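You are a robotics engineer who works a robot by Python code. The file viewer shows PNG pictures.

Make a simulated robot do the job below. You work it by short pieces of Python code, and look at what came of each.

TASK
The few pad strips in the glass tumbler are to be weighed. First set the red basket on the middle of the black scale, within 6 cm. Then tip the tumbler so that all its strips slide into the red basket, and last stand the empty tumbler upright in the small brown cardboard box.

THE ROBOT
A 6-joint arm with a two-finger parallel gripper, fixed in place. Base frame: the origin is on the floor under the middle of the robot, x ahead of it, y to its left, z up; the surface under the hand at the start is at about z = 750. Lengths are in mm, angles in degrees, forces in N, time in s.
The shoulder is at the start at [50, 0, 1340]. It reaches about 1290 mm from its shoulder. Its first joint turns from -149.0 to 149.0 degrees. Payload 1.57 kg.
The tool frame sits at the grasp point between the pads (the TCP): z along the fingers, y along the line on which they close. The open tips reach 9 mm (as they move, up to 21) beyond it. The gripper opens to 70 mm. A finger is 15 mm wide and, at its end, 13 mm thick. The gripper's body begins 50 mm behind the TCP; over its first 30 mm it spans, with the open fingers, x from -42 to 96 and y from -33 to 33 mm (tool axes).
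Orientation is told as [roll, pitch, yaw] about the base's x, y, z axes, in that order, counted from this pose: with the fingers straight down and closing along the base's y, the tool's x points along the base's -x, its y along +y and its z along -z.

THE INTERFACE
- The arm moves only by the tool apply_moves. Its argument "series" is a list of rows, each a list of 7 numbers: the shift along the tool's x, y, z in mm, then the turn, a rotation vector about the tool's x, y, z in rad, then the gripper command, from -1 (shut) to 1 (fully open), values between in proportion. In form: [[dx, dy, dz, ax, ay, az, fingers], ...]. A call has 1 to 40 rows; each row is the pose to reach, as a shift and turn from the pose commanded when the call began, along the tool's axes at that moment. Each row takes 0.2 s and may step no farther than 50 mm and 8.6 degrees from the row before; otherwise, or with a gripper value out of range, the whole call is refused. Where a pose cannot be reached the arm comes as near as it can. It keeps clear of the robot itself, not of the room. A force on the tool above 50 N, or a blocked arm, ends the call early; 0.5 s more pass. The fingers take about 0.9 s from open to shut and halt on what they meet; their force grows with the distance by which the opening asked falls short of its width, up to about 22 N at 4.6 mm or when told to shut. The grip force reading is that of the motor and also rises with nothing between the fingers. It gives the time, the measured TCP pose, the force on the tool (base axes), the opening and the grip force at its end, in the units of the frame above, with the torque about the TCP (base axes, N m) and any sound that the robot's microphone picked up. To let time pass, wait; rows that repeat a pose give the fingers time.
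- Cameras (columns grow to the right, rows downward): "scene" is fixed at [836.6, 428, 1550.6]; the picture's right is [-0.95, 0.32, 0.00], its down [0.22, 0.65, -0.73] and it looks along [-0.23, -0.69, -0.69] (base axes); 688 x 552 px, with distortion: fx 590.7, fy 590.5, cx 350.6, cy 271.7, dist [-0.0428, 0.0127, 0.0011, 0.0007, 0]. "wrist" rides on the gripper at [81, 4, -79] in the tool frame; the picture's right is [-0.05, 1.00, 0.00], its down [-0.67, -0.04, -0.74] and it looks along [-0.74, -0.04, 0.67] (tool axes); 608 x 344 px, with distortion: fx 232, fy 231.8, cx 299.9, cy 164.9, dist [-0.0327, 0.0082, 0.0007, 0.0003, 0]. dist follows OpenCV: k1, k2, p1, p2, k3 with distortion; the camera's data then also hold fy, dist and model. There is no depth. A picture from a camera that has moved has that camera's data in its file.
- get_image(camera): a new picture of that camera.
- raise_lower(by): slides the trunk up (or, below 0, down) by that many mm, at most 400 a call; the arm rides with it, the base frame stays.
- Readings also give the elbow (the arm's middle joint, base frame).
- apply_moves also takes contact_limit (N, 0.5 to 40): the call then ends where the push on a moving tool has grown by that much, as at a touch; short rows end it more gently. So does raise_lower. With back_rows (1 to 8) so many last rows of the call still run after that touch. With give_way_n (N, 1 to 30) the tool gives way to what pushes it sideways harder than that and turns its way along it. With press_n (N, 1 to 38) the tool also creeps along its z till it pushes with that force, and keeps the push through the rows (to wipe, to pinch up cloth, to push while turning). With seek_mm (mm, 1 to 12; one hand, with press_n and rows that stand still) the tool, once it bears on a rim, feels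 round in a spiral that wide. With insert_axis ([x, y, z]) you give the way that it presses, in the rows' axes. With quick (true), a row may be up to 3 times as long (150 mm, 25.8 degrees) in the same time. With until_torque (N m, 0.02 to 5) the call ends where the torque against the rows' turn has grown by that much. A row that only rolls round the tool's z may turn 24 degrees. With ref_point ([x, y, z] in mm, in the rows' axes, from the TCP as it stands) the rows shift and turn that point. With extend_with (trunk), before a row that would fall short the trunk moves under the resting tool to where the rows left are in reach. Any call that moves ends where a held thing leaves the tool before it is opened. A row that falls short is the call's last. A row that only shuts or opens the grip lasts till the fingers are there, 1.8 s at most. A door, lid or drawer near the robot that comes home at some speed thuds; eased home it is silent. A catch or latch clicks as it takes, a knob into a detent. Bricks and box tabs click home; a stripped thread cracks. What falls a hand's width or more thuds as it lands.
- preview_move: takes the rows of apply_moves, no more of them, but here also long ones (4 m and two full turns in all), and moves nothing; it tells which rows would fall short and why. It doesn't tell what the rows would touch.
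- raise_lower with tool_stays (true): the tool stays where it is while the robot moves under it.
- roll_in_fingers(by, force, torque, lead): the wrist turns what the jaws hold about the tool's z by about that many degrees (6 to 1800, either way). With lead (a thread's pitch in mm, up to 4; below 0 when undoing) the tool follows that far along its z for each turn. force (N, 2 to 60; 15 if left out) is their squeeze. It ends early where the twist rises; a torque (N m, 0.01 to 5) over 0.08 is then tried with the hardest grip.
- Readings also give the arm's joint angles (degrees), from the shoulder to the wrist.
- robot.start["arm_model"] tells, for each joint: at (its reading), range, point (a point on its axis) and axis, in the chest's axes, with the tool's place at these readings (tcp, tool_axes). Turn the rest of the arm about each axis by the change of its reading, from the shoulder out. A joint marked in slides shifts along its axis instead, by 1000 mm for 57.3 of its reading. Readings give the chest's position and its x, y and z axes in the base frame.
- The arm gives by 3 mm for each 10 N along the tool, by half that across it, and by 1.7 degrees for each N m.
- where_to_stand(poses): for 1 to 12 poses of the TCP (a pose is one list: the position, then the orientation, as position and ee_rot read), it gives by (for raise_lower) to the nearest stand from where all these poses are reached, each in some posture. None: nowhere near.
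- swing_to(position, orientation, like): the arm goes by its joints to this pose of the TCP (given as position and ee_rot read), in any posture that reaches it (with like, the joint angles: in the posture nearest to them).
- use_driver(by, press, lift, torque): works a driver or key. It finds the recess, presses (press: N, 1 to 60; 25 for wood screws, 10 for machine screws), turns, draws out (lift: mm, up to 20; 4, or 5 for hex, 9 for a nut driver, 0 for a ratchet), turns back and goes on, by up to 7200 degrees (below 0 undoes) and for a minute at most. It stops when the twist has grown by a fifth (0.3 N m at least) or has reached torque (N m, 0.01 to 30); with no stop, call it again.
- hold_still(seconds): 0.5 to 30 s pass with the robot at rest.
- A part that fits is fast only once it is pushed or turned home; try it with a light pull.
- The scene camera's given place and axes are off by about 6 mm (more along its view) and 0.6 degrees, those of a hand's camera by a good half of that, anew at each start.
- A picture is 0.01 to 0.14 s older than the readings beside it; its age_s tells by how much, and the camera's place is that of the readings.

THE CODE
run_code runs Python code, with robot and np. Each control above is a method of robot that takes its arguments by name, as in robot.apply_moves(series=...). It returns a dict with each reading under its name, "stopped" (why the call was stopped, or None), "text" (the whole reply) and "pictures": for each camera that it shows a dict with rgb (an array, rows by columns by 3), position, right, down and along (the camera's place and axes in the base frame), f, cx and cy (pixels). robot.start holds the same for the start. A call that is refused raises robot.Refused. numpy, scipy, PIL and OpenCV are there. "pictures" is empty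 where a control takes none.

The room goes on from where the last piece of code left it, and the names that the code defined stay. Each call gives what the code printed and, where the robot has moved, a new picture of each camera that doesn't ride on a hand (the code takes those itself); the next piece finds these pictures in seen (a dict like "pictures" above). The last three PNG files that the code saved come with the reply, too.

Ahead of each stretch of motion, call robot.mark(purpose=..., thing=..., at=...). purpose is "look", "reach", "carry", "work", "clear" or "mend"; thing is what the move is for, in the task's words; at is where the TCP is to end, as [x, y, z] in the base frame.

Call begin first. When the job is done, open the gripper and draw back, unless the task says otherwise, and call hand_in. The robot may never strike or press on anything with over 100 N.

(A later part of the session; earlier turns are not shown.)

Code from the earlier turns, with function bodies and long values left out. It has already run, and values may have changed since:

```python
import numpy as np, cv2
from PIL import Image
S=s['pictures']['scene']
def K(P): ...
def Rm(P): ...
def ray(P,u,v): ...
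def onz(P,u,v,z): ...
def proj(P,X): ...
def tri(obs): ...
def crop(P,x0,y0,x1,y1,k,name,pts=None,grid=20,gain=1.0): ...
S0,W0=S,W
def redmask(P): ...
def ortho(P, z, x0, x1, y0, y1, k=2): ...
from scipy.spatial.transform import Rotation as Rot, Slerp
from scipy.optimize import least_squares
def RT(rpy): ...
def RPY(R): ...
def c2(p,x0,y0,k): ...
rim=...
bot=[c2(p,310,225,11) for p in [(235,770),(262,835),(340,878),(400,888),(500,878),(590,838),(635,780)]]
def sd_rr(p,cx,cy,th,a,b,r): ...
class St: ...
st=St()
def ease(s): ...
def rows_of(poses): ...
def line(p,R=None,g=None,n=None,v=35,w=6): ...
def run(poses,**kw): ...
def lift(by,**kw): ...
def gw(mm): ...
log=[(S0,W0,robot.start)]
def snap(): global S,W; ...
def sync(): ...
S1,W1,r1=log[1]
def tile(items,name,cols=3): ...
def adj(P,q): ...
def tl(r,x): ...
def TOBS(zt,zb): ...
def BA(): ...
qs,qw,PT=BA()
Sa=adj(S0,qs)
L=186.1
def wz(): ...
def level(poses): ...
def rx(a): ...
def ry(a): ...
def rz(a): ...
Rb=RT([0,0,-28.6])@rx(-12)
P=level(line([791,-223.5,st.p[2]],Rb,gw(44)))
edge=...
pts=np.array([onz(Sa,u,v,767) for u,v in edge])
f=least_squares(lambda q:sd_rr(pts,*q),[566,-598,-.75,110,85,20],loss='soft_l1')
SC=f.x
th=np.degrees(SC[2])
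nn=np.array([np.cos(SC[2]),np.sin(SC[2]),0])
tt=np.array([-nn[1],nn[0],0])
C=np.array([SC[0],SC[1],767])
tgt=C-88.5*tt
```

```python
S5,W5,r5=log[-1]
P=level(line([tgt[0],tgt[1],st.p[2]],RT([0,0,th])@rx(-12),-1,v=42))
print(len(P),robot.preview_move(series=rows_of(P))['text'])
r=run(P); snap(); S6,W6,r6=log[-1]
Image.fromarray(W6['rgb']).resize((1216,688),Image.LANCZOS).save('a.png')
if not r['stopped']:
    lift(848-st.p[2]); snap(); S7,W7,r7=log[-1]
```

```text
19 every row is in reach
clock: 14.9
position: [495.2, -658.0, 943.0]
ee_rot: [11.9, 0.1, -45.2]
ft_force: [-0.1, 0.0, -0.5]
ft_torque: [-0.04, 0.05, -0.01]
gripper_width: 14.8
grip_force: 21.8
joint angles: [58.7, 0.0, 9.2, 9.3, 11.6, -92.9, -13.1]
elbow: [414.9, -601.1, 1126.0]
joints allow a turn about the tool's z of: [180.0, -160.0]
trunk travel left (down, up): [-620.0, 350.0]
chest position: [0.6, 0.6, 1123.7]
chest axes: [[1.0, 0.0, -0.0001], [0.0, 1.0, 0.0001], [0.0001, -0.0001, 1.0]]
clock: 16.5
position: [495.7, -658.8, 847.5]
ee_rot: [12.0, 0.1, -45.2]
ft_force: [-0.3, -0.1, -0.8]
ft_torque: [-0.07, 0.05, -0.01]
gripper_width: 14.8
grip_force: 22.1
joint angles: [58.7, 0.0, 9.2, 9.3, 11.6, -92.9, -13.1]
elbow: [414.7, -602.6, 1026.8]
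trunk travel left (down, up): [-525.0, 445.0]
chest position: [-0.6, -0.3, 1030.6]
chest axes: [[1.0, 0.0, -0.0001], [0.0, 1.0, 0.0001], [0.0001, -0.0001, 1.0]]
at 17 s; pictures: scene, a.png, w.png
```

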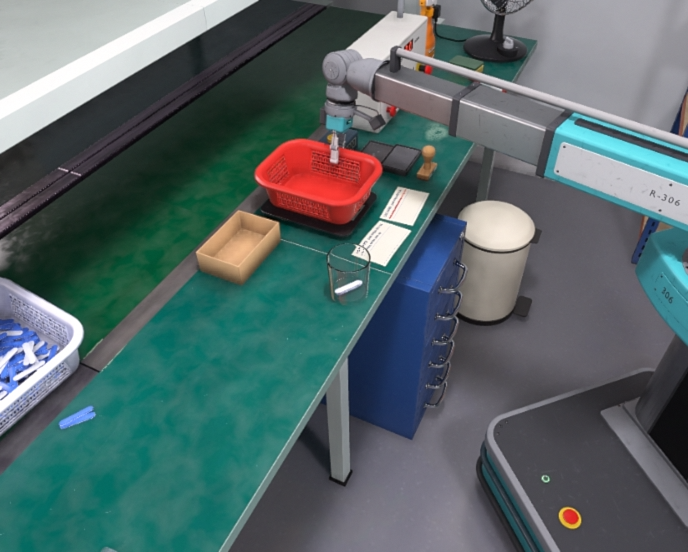

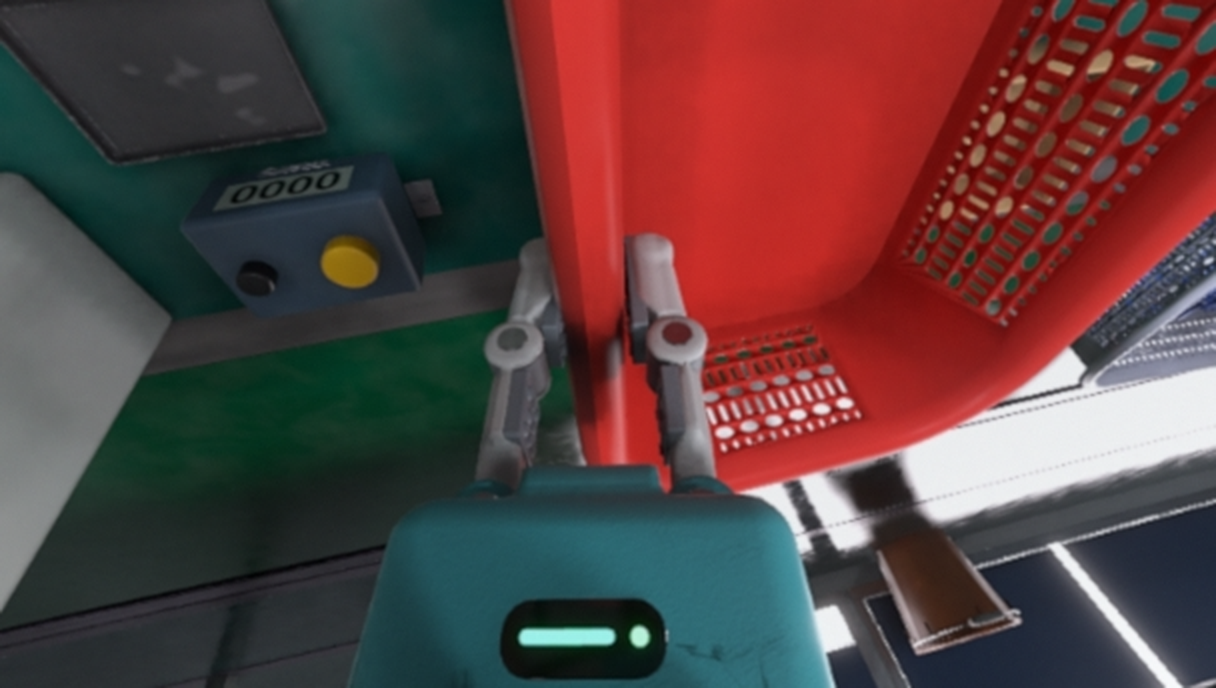

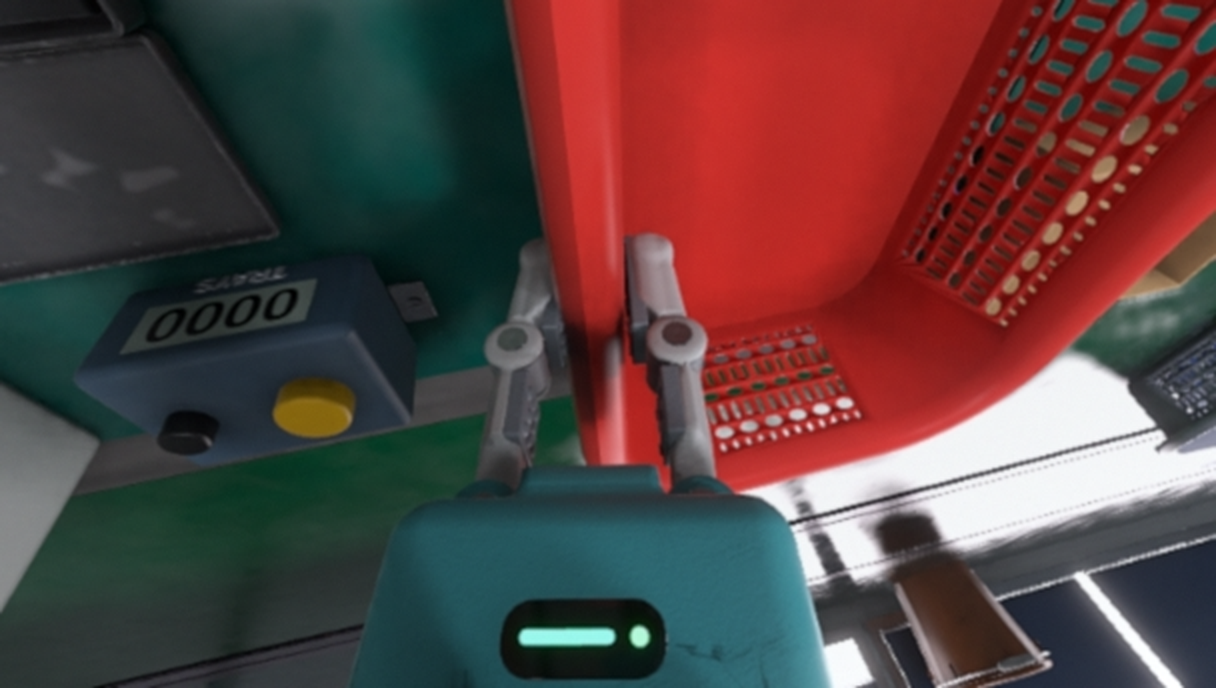

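```python
lift(-16,contact_limit=2.5); snap()
crop(S,235,115,400,255,7,'a.png')
```

```text
clock: 18.0
position: [493.8, -657.7, 838.0]
ee_rot: [11.9, 0.1, -45.2]
ft_force: [0.7, 0.0, -0.6]
ft_torque: [-0.05, 0.06, 0.01]
gripper_width: 14.8
grip_force: 21.8
joint angles: [58.7, 0.0, 9.2, 9.3, 11.6, -92.9, -13.1]
elbow: [416.0, -599.7, 1020.4]
trunk travel left (down, up): [-515.0, 455.0]
chest position: [1.1, -0.6, 1021.8]
chest axes: [[1.0, 0.0, 0.0], [0.0, 1.0, 0.0], [0.0, 0.0, 1.0]]
heard: click
stopped: the force on the tool changed by as much as was asked; the commanded pose is now the measured one
at 18 s; pictures: scene, w.png, a.png
```

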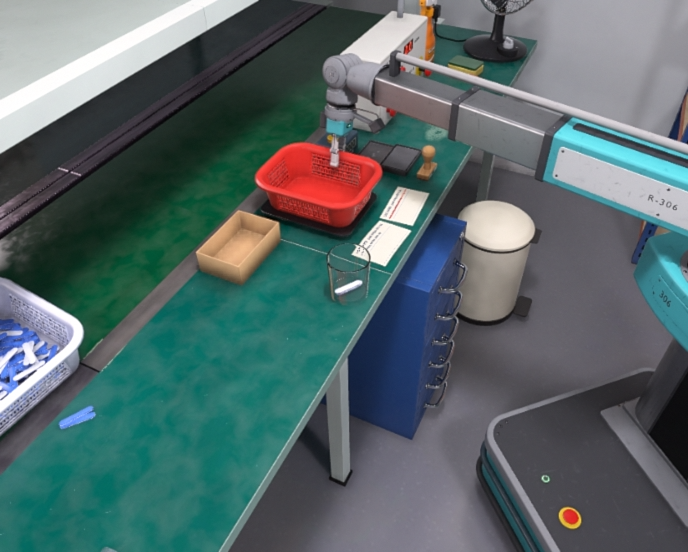

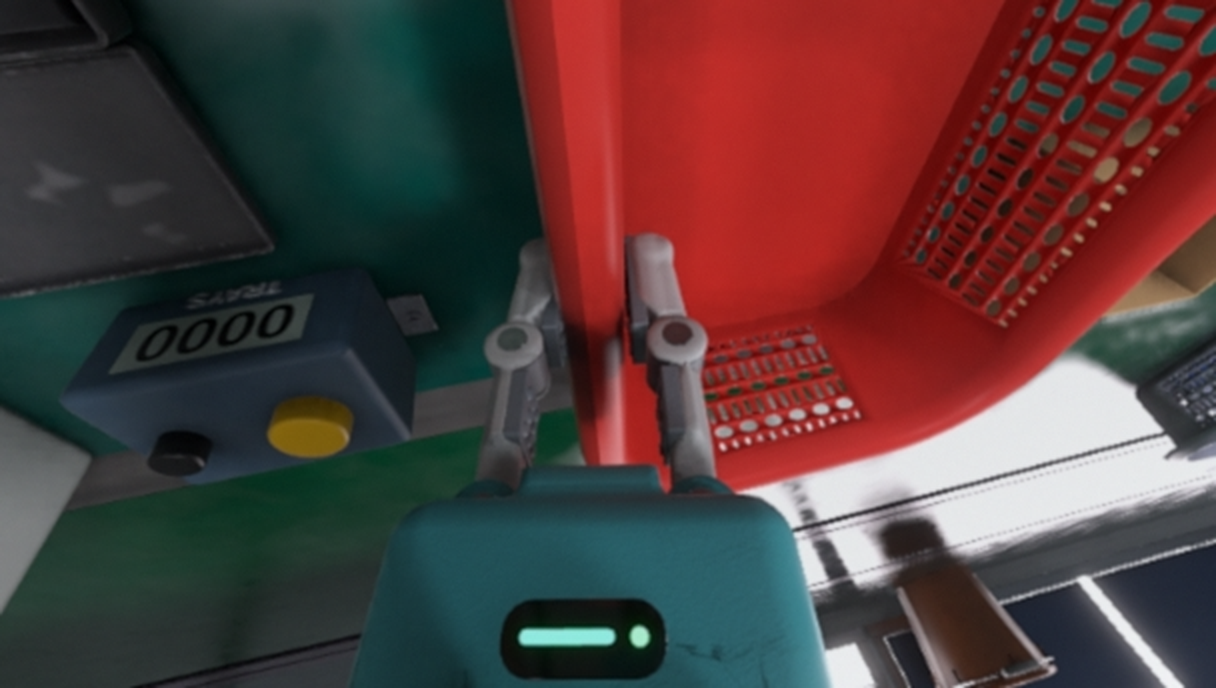

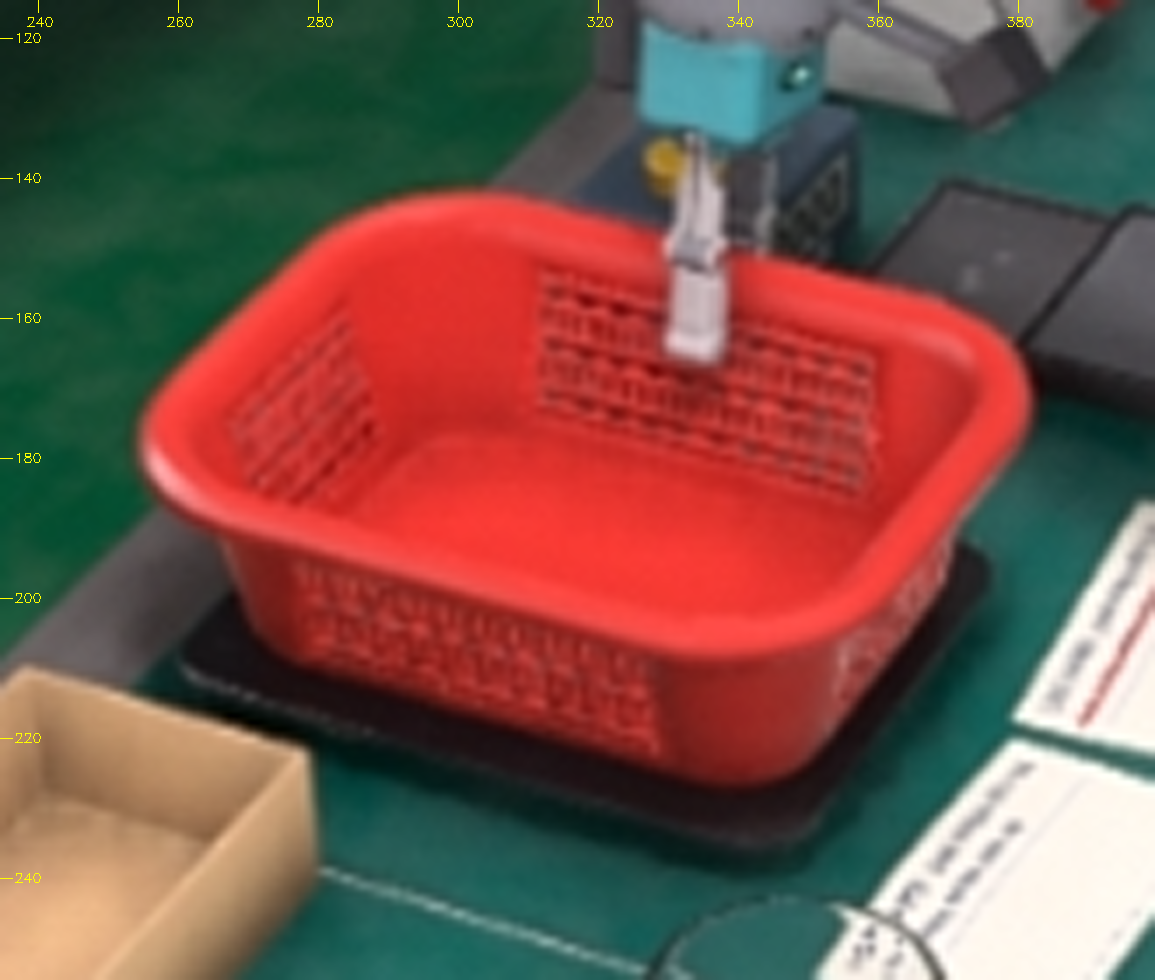

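```python
S8,W8,r8=log[-1]
avg=dict(S0); avg['rgb']=np.mean([S0['rgb'],S1['rgb'],robot.start['pictures']['scene']['rgb']],axis=0).astype(np.uint8)
crop(avg,335,180,385,225,20,'a.png',grid=5,gain=1.8)
for n,uv in dict(key=(364,196.6),d1=(354.5,202),d2=(364.3,204.3),d3=(352.3,220.3),d4=(342.6,217.3),logo=(283.7,191.3)).items():
    p=onz(Sa,*uv,767); print(n,p,(p-C)@nn,(p-C)@tt)
for p in [(262,640),(300,668),(650,772),(700,783),(750,787),(790,776),(830,740),(900,650),(940,595)]:
    q=onz(Sa,*c2(p,235,115,7),770); print('bottom',round((q-C)@nn),round((q-C)@tt))
for p in [(650,330),(700,325),(780,310),(830,302),(865,280),(895,230),(940,130),(990,20)]:
    q=onz(adj(W8,qw),p[0]/2,p[1]/2,772); print('floor',round((q-C)@nn),round((q-C)@tt))
```

```text
key [ 458.76 -577.81  767.  ] -83.02958832757821 -58.943211415270504
d1 [ 485.58 -566.16  767.  ] -72.36702916703345 -31.716166074896602
d2 [ 468.13 -550.7   767.  ] -95.63297236461256 -33.177141888796484
d3 [ 512.01 -506.37  767.  ] -96.10672798944374 29.19763062916576
d4 [ 528.13 -523.35  767.  ] -72.69808336987806 28.642756477817866
logo [ 623.04 -660.38  767.  ] 91.38281823091214 -0.7515218232780979
bottom 85 61
bottom 66 69
bottom -57 69
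bottom -73 67
bottom -87 62
bottom -96 52
bottom -99 32
bottom -99 -18
bottom -99 -50
floor 89 -56
floor 93 -29
floor 94 14
floor 95 43
floor 84 59
floor 53 63
floor 5 61
floor -33 60
at 18 s; pictures: a.png
```

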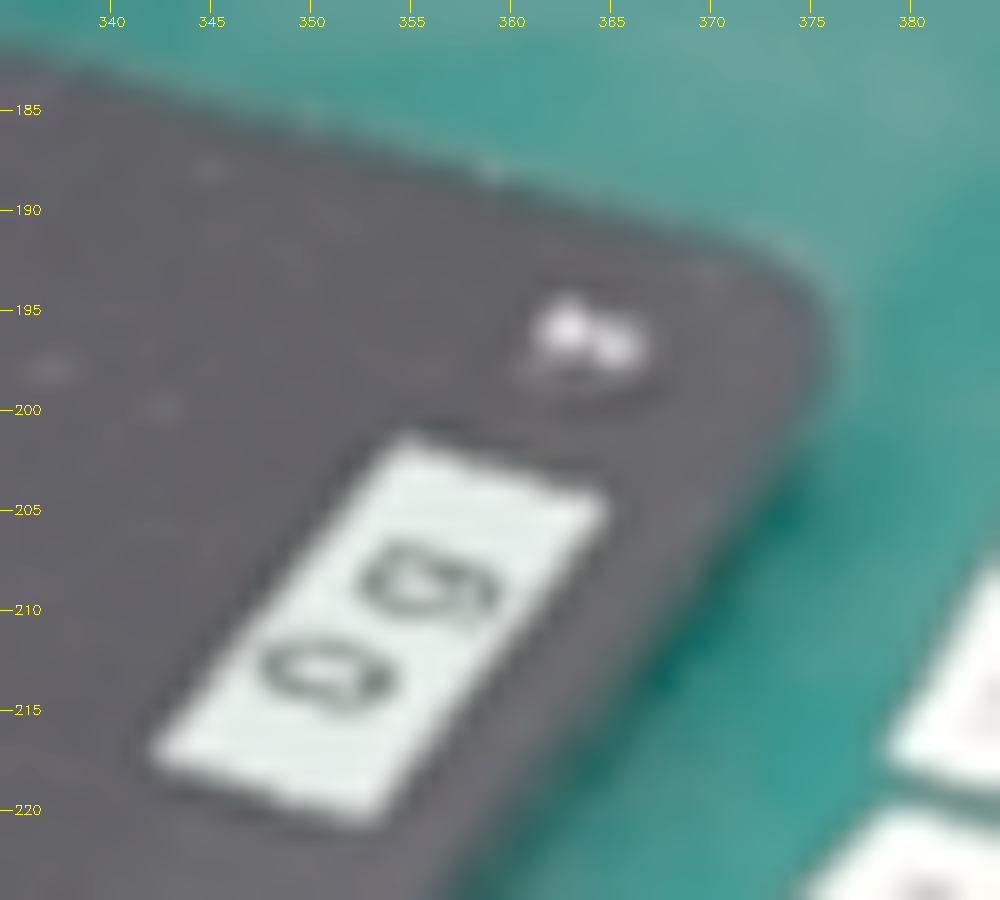

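```python
sync()
t2=tgt+30*nn
robot.mark(purpose='mend',thing='red basket',at=[float(t2[0]),float(t2[1]),835.])
lift(6)
run(level(line([t2[0],t2[1],st.p[2]],RT([0,0,th])@rx(-12),-1,n=3))); snap()
crop(S,235,115,400,255,7,'a.png')
```

```text
clock: 18.6
position: [494.2, -658.5, 843.3]
ee_rot: [11.9, 0.1, -45.2]
ft_force: [0.0, -0.1, -0.9]
ft_torque: [-0.05, 0.05, 0.05]
gripper_width: 14.8
grip_force: 21.7
joint angles: [58.7, 0.0, 9.2, 9.3, 11.6, -92.9, -13.1]
elbow: [417.8, -600.6, 1025.2]
trunk travel left (down, up): [-521.0, 449.0]
chest position: [0.5, -0.3, 1025.6]
chest axes: [[1.0, 0.0, 0.0], [0.0, 1.0, 0.0], [0.0, 0.0, 1.0]]
clock: 19.6
position: [517.0, -679.1, 845.0]
ee_rot: [11.9, 0.2, -45.2]
ft_force: [0.5, -1.1, -1.7]
ft_torque: [-0.02, 0.09, 0.0]
gripper_width: 14.8
grip_force: 22.2
joint angles: [58.0, 0.0, 10.1, 10.2, 11.6, -92.8, -12.5]
elbow: [439.8, -624.9, 1025.5]
joints allow a turn about the tool's z of: [180.0, -160.0]
trunk travel left (down, up): [-521.0, 449.0]
chest position: [-0.7, 0.3, 1025.4]
chest axes: [[1.0, 0.0, -0.0002], [0.0, 1.0, 0.0002], [0.0002, -0.0002, 1.0]]
at 20 s; pictures: scene, w.png, a.png
```

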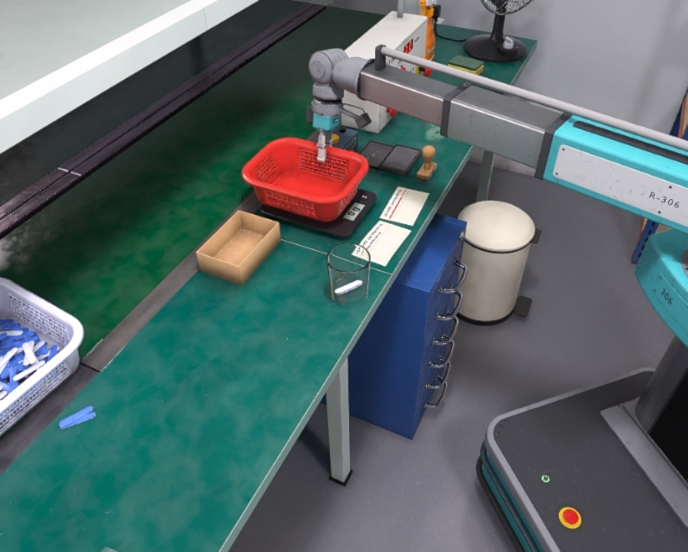

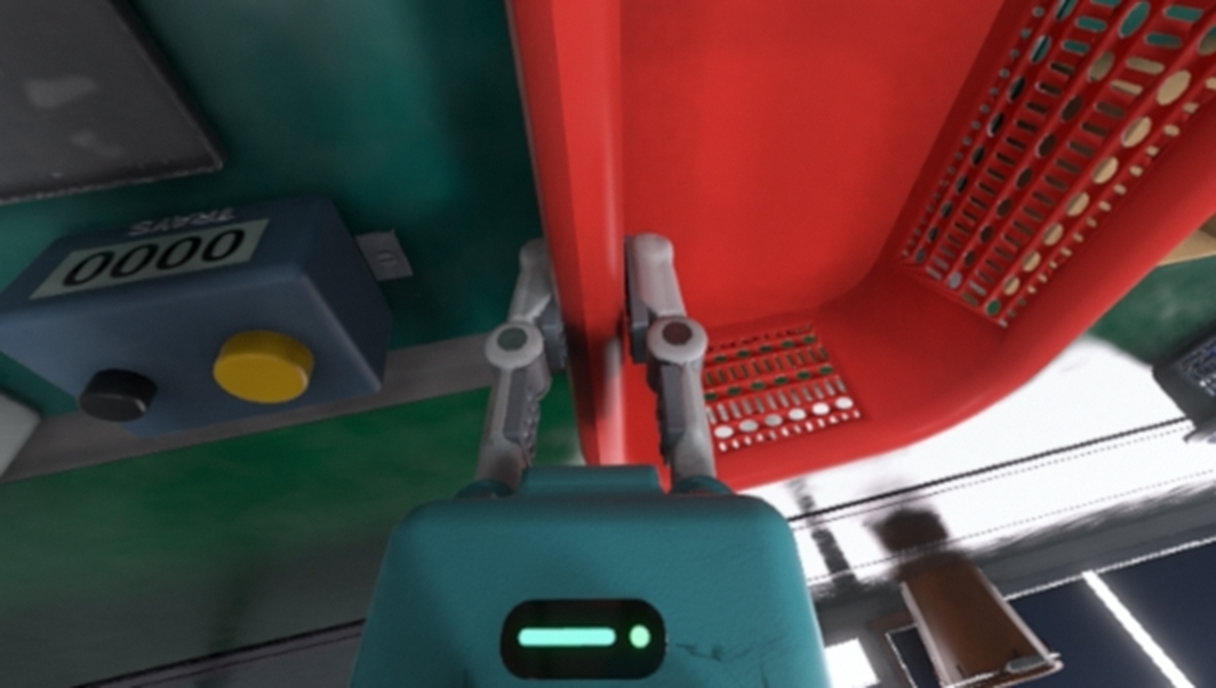

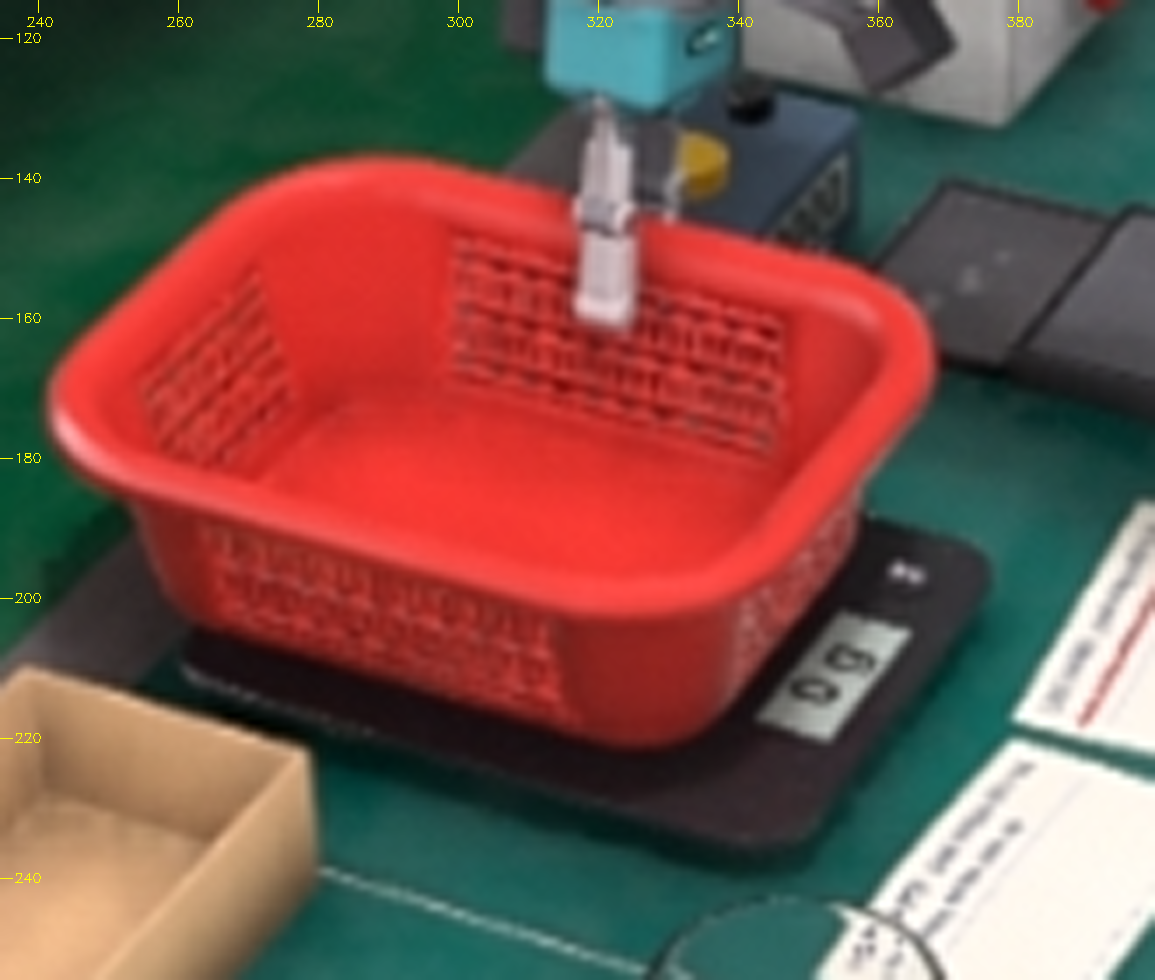

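```python
robot.mark(purpose='carry',thing='red basket',at=[float(t2[0]),float(t2[1]),835.])
lift(-12,contact_limit=2.5); snap()
crop(S,235,115,400,255,7,'a.png')
```

```text
clock: 20.9
position: [517.3, -679.7, 836.5]
ee_rot: [12.3, -0.2, -45.1]
ft_force: [0.6, -0.7, -1.4]
ft_torque: [-0.07, 0.04, 0.02]
gripper_width: 14.8
grip_force: 21.5
joint angles: [58.2, 0.0, 10.1, 10.2, 12.2, -92.7, -12.6]
elbow: [439.2, -622.3, 1015.9]
trunk travel left (down, up): [-513.0, 457.0]
chest position: [1.4, 0.0, 1017.0]
chest axes: [[1.0, 0.0, 0.0], [0.0, 1.0, -0.0002], [0.0, 0.0002, 1.0]]
stopped: the force on the tool changed by as much as was asked; the commanded pose is now the measured one
at 21 s; pictures: scene, w.png, a.png
```

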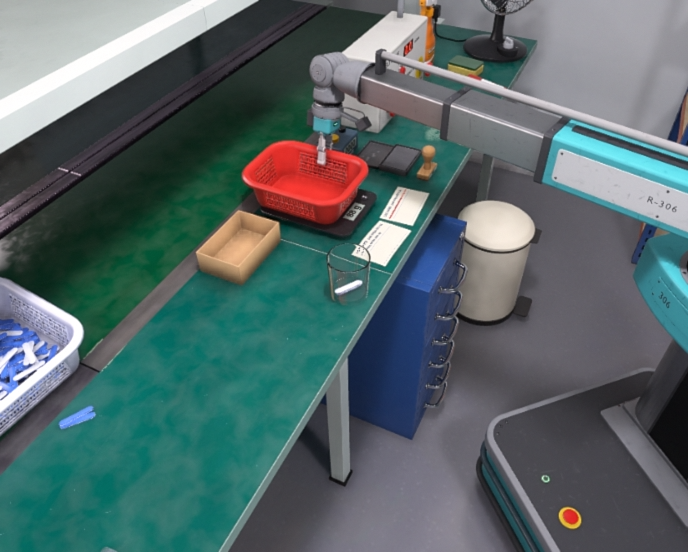

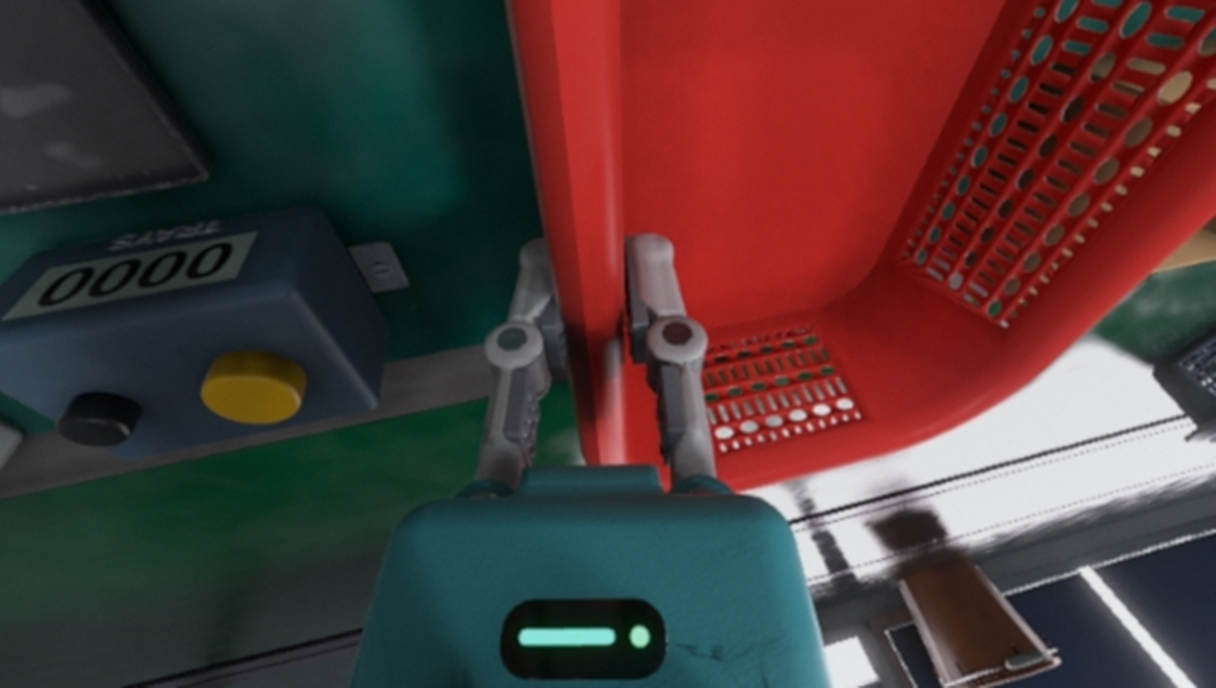

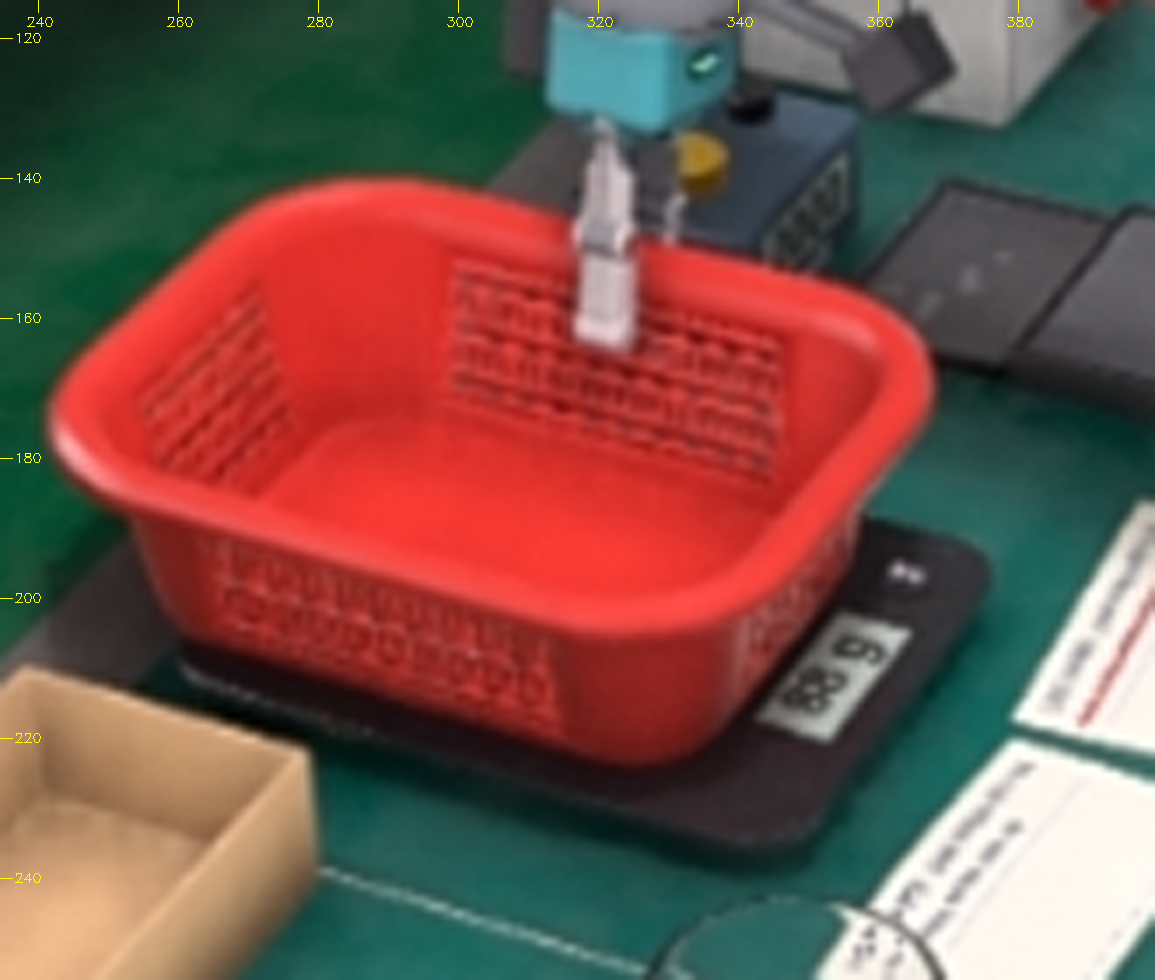

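```python
sync()
robot.mark(purpose='clear',thing='red basket',at=[517.,-680.,893.])
run([(st.p,st.R,gw(40))]); lift(56); snap(); S9,W9,r9=log[-1]
crop(S,235,115,400,255,7,'a.png')
for z in (832,835,838,841):
    pts=np.array([onz(Sa,u,v,z) for u,v in rim])
    f=least_squares(lambda q:np.hypot(pts[:,0]-q[0],pts[:,1]-q[1])-q[2],[590,-320,38]); print(z,f.x,np.std(f.fun))
for z in (746,748,750):
    pts=np.array([onz(Sa,u,v,z) for u,v in bot])
    f=least_squares(lambda q:np.hypot(pts[:,0]-q[0],pts[:,1]-q[1])-q[2],[590,-320,38]); print(z,f.x,np.std(f.fun))
```

```text
clock: 21.7
position: [517.5, -679.9, 836.3]
ee_rot: [12.4, -0.2, -45.1]
ft_force: [-0.8, 0.2, -0.1]
mean force: [0.0, -0.19, -0.33]
ft_torque: [-0.03, -0.03, 0.02]
gripper_width: 39.8
grip_force: 0.1
joint angles: [58.2, 0.0, 10.1, 10.2, 12.2, -92.7, -12.6]
elbow: [439.2, -622.3, 1015.9]
joints allow a turn about the tool's z of: [180.0, -160.0]
trunk travel left (down, up): [-513.0, 457.0]
chest position: [1.4, -0.2, 1017.1]
chest axes: [[1.0, 0.0, 0.0], [0.0, 1.0, 0.0], [0.0, 0.0, 1.0]]
clock: 22.9
position: [519.0, -679.6, 892.6]
ee_rot: [12.4, -0.2, -45.1]
ft_force: [-0.7, -0.2, 0.4]
ft_torque: [0.03, 0.02, -0.01]
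gripper_width: 39.8
grip_force: 0.1
joint angles: [58.2, 0.0, 10.1, 10.2, 12.2, -92.7, -12.6]
elbow: [436.7, -623.9, 1073.4]
trunk travel left (down, up): [-569.0, 401.0]
chest position: [-1.1, 0.7, 1074.3]
chest axes: [[1.0, 0.0, -0.0001], [0.0, 1.0, 0.0], [0.0001, 0.0, 1.0]]
832 [ 582.5  -330.14   39.65] 0.7411121083085344
835 [ 583.56 -326.97   39.48] 0.7380331247655993
838 [ 584.62 -323.81   39.32] 0.7349541412226546
841 [ 585.69 -320.64   39.15] 0.7318751576797391
746 [ 583.4  -325.69   36.07] 0.6830376649836819
748 [ 584.03 -323.82   35.98] 0.6813471884803254
750 [ 584.66 -321.94   35.89] 0.6796567119767515
at 23 s; pictures: scene, w.png, a.png
```

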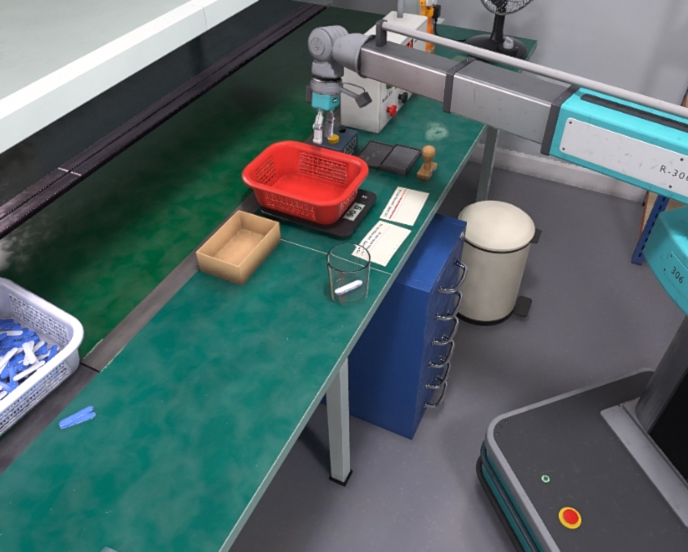

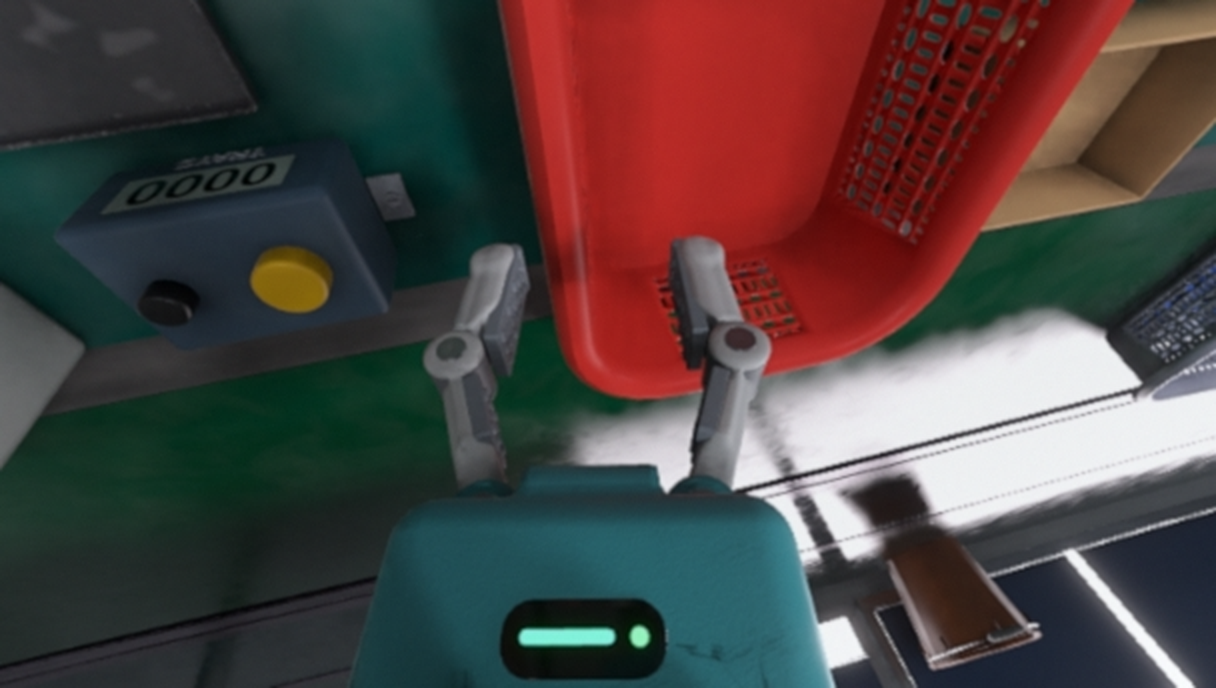

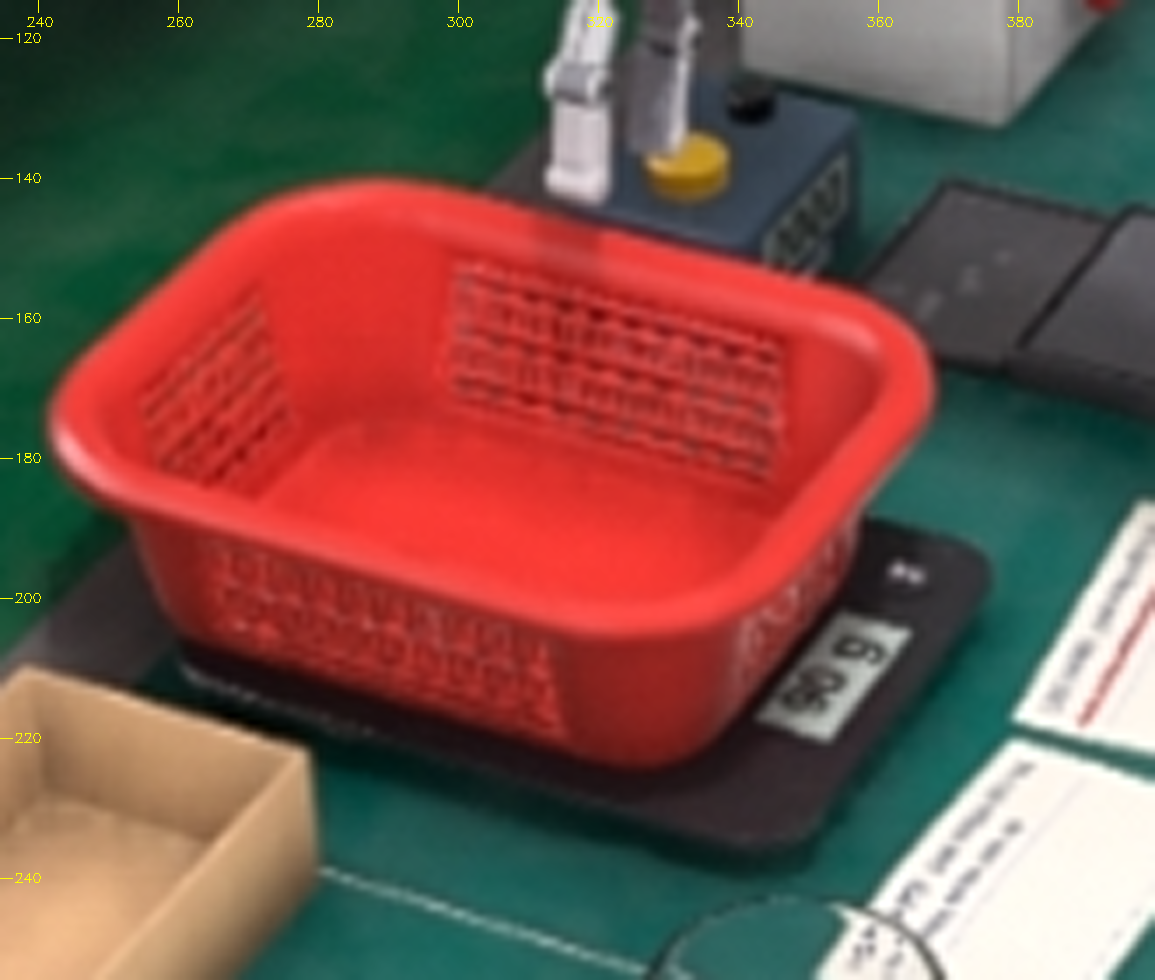

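```python
def dirv(b): return np.array([np.cos(np.radians(b)),np.sin(np.radians(b)),0])
AL=40.
def Rh(h,beta=0): return RT([0,0,h-180])@ry(beta-AL)
G=np.array([584.5,-323.8,838.]); H0=40.
Rg=Rh(H0); pg=G+36.3*dirv(H0-90)+[0,0,-11.5]-4.5*Rg[:,2]; print(pg,RPY(Rg))
P=level(line(pg,Rg,gw(36),v=42,w=8))
pv=robot.preview_move(series=rows_of(P))['text']; print(len(P),pv)
print(min((p+R@[x,y,z])[2] for p,R,g in P for x,y,z in [(8,33,19),(-8,-33,19),(8,-33,19),(-8,33,19),(96,0,-55)]))
if pv.startswith('every'):
    robot.mark(purpose='reach',thing='glass tumbler',at=list(map(float,pg)))
    run(P); snap(); S10,W10,r10=log[-1]
```

```text
[ 610.05 -349.75  829.95] [   0.  -40. -140.]
20 every row is in reach
866.462188616772
clock: 27.7
position: [611.4, -350.1, 931.9]
ee_rot: [-0.1, -40.0, -139.7]
ft_force: [-0.1, 0.2, 0.8]
ft_torque: [0.02, -0.02, -0.01]
gripper_width: 36.6
grip_force: 0.1
joint angles: [22.7, 0.0, 6.5, 6.6, -36.7, -107.2, 111.5]
elbow: [611.3, -233.0, 1071.8]
joints allow a turn about the tool's z of: [60.0, -280.0]
trunk travel left (down, up): [-569.0, 401.0]
chest position: [-1.1, 0.7, 1074.5]
chest axes: [[1.0, 0.0, -0.0001], [0.0, 1.0, 0.0], [0.0001, 0.0, 1.0]]
at 28 s; pictures: scene, w.png
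```

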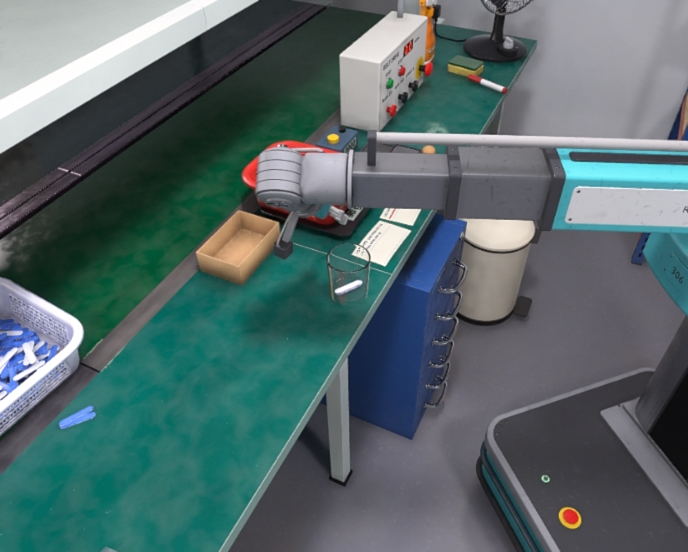

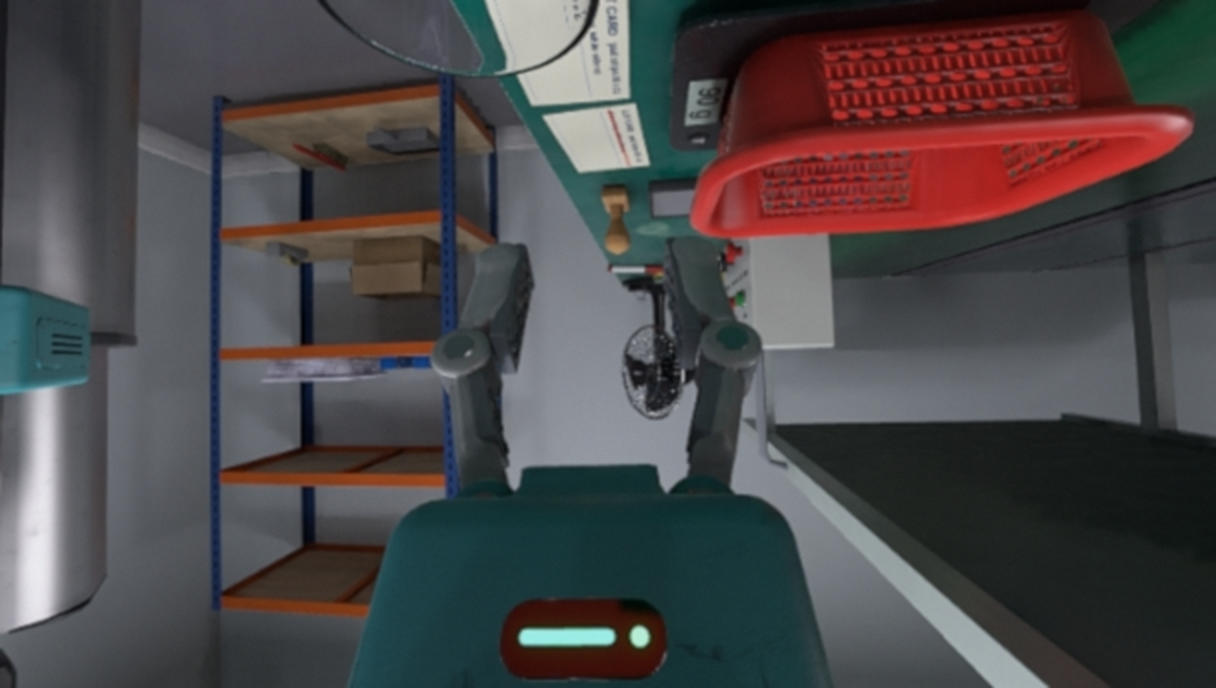

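```python
def circ(c,r,n=48,ax=None):
    a=np.linspace(0,2*np.pi,n,endpoint=False); return np.array(c)+r*np.stack([np.cos(a),np.sin(a),0*a],1)
Wa=adj(W10,qw)
crop(W10,140,0,340,100,7,'a.png',pts=proj(Wa,circ(G,39.3)),grid=10)
rimW=[(160,0),(168,10),(185,22),(210,33),(240,38),(265,35),(285,25),(296,12),(299,0)]
for z in (832,835,838,841,844):
    pts=np.array([onz(Wa,u,v,z) for u,v in rimW])
    f=least_squares(lambda q:np.hypot(pts[:,0]-q[0],pts[:,1]-q[1])-q[2],[590,-320,38]); print(z,f.x,np.std(f.fun))
crop(S0,340,175,440,275,10,'b.png',grid=10)
```

```text
832 [ 571.33 -331.62   43.05] 0.25642836498364063
835 [ 574.89 -330.22   41.88] 0.2494382728879726
838 [ 578.46 -328.82   40.71] 0.242448180792287
841 [ 582.02 -327.42   39.53] 0.23545808869663748
844 [ 585.58 -326.02   38.36] 0.2284679966009846
at 28 s; pictures: a.png, b.png
```

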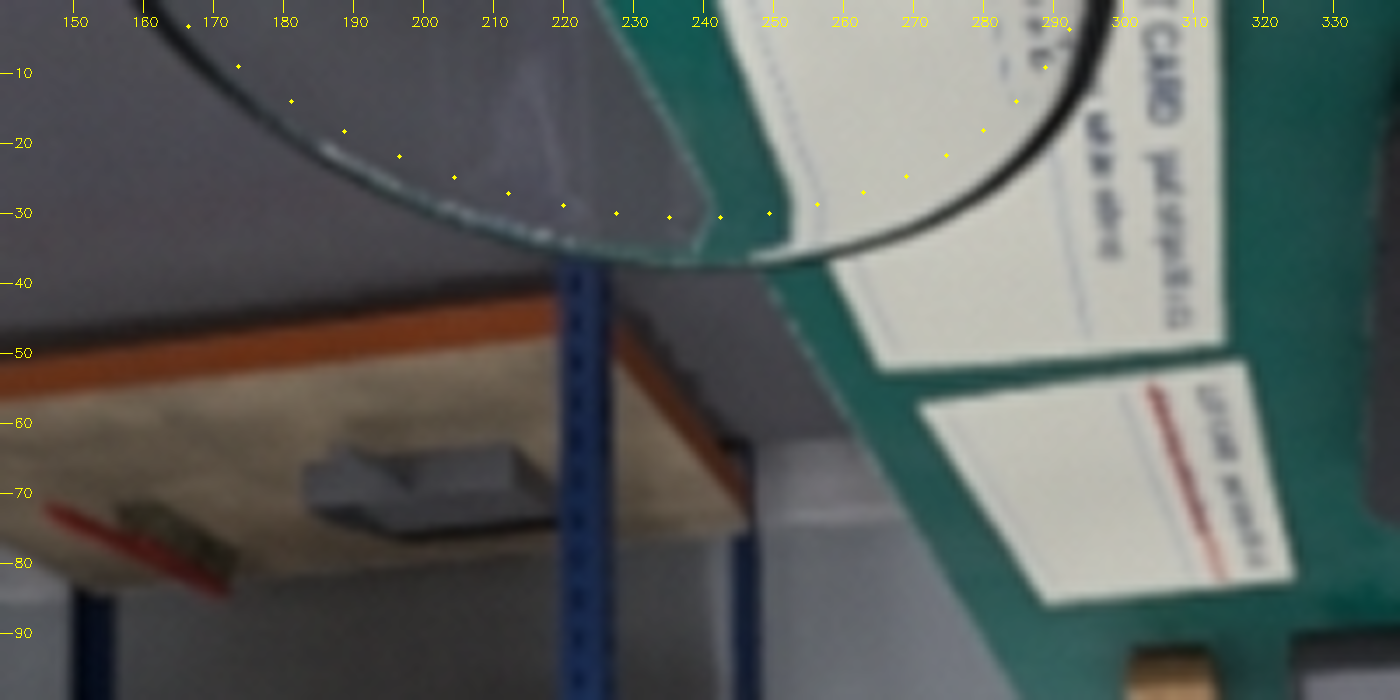

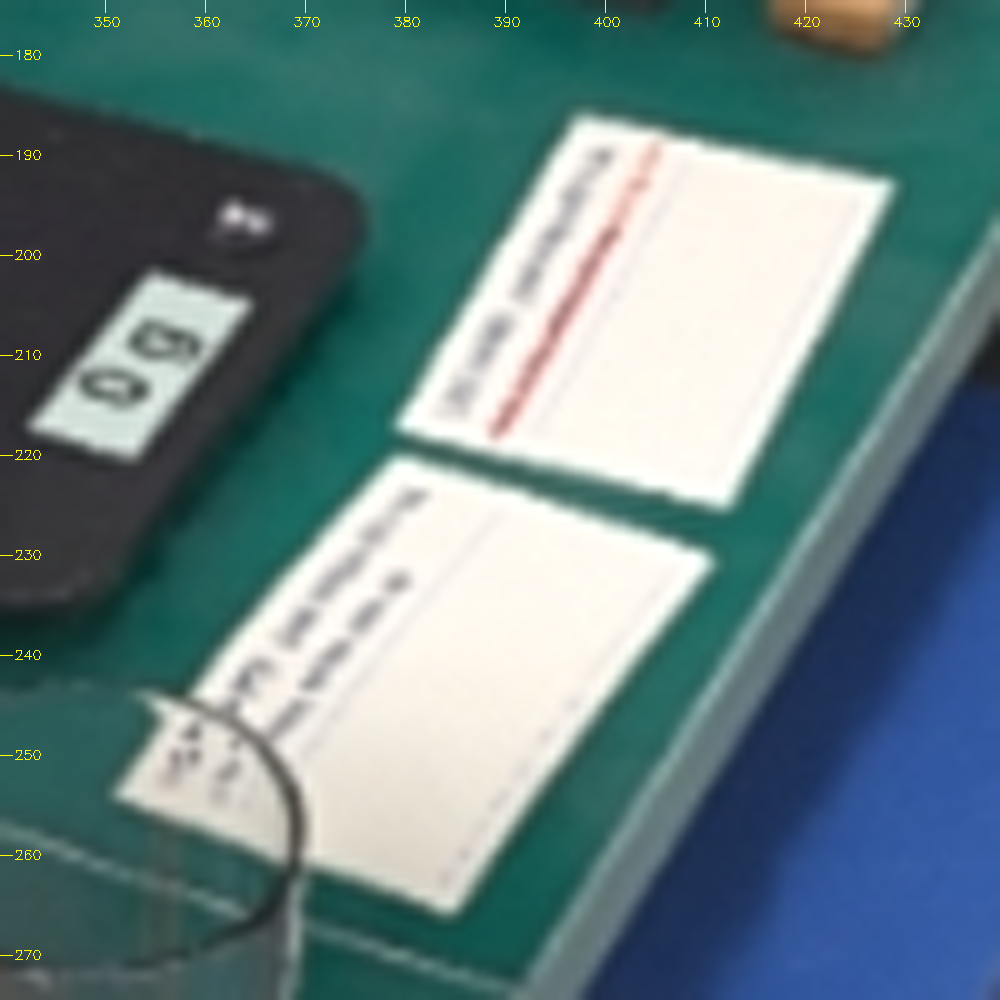

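```python
lift(831.5-st.p[2]); snap(); S11,W11,r11=log[-1]
crop(W11,110,0,380,220,5,'a.png',pts=proj(adj(W11,qw),circ([583,-325,840],39.3)),grid=10,gain=1.3)
crop(S,270,205,390,320,8,'b.png',grid=10)
```

```text
clock: 29.4
position: [611.6, -351.1, 831.1]
ee_rot: [-0.1, -40.0, -139.7]
ft_force: [0.4, -0.3, 0.2]
ft_torque: [-0.01, -0.02, 0.01]
gripper_width: 36.6
grip_force: 0.1
joint angles: [22.7, 0.0, 6.5, 6.6, -36.7, -107.1, 111.4]
elbow: [609.5, -235.9, 974.9]
trunk travel left (down, up): [-469.0, 501.0]
chest position: [0.9, 0.5, 973.4]
chest axes: [[1.0, 0.0, -0.0001], [0.0, 1.0, 0.0], [0.0001, 0.0, 1.0]]
at 29 s; pictures: scene, w.png, a.png, b.png
```

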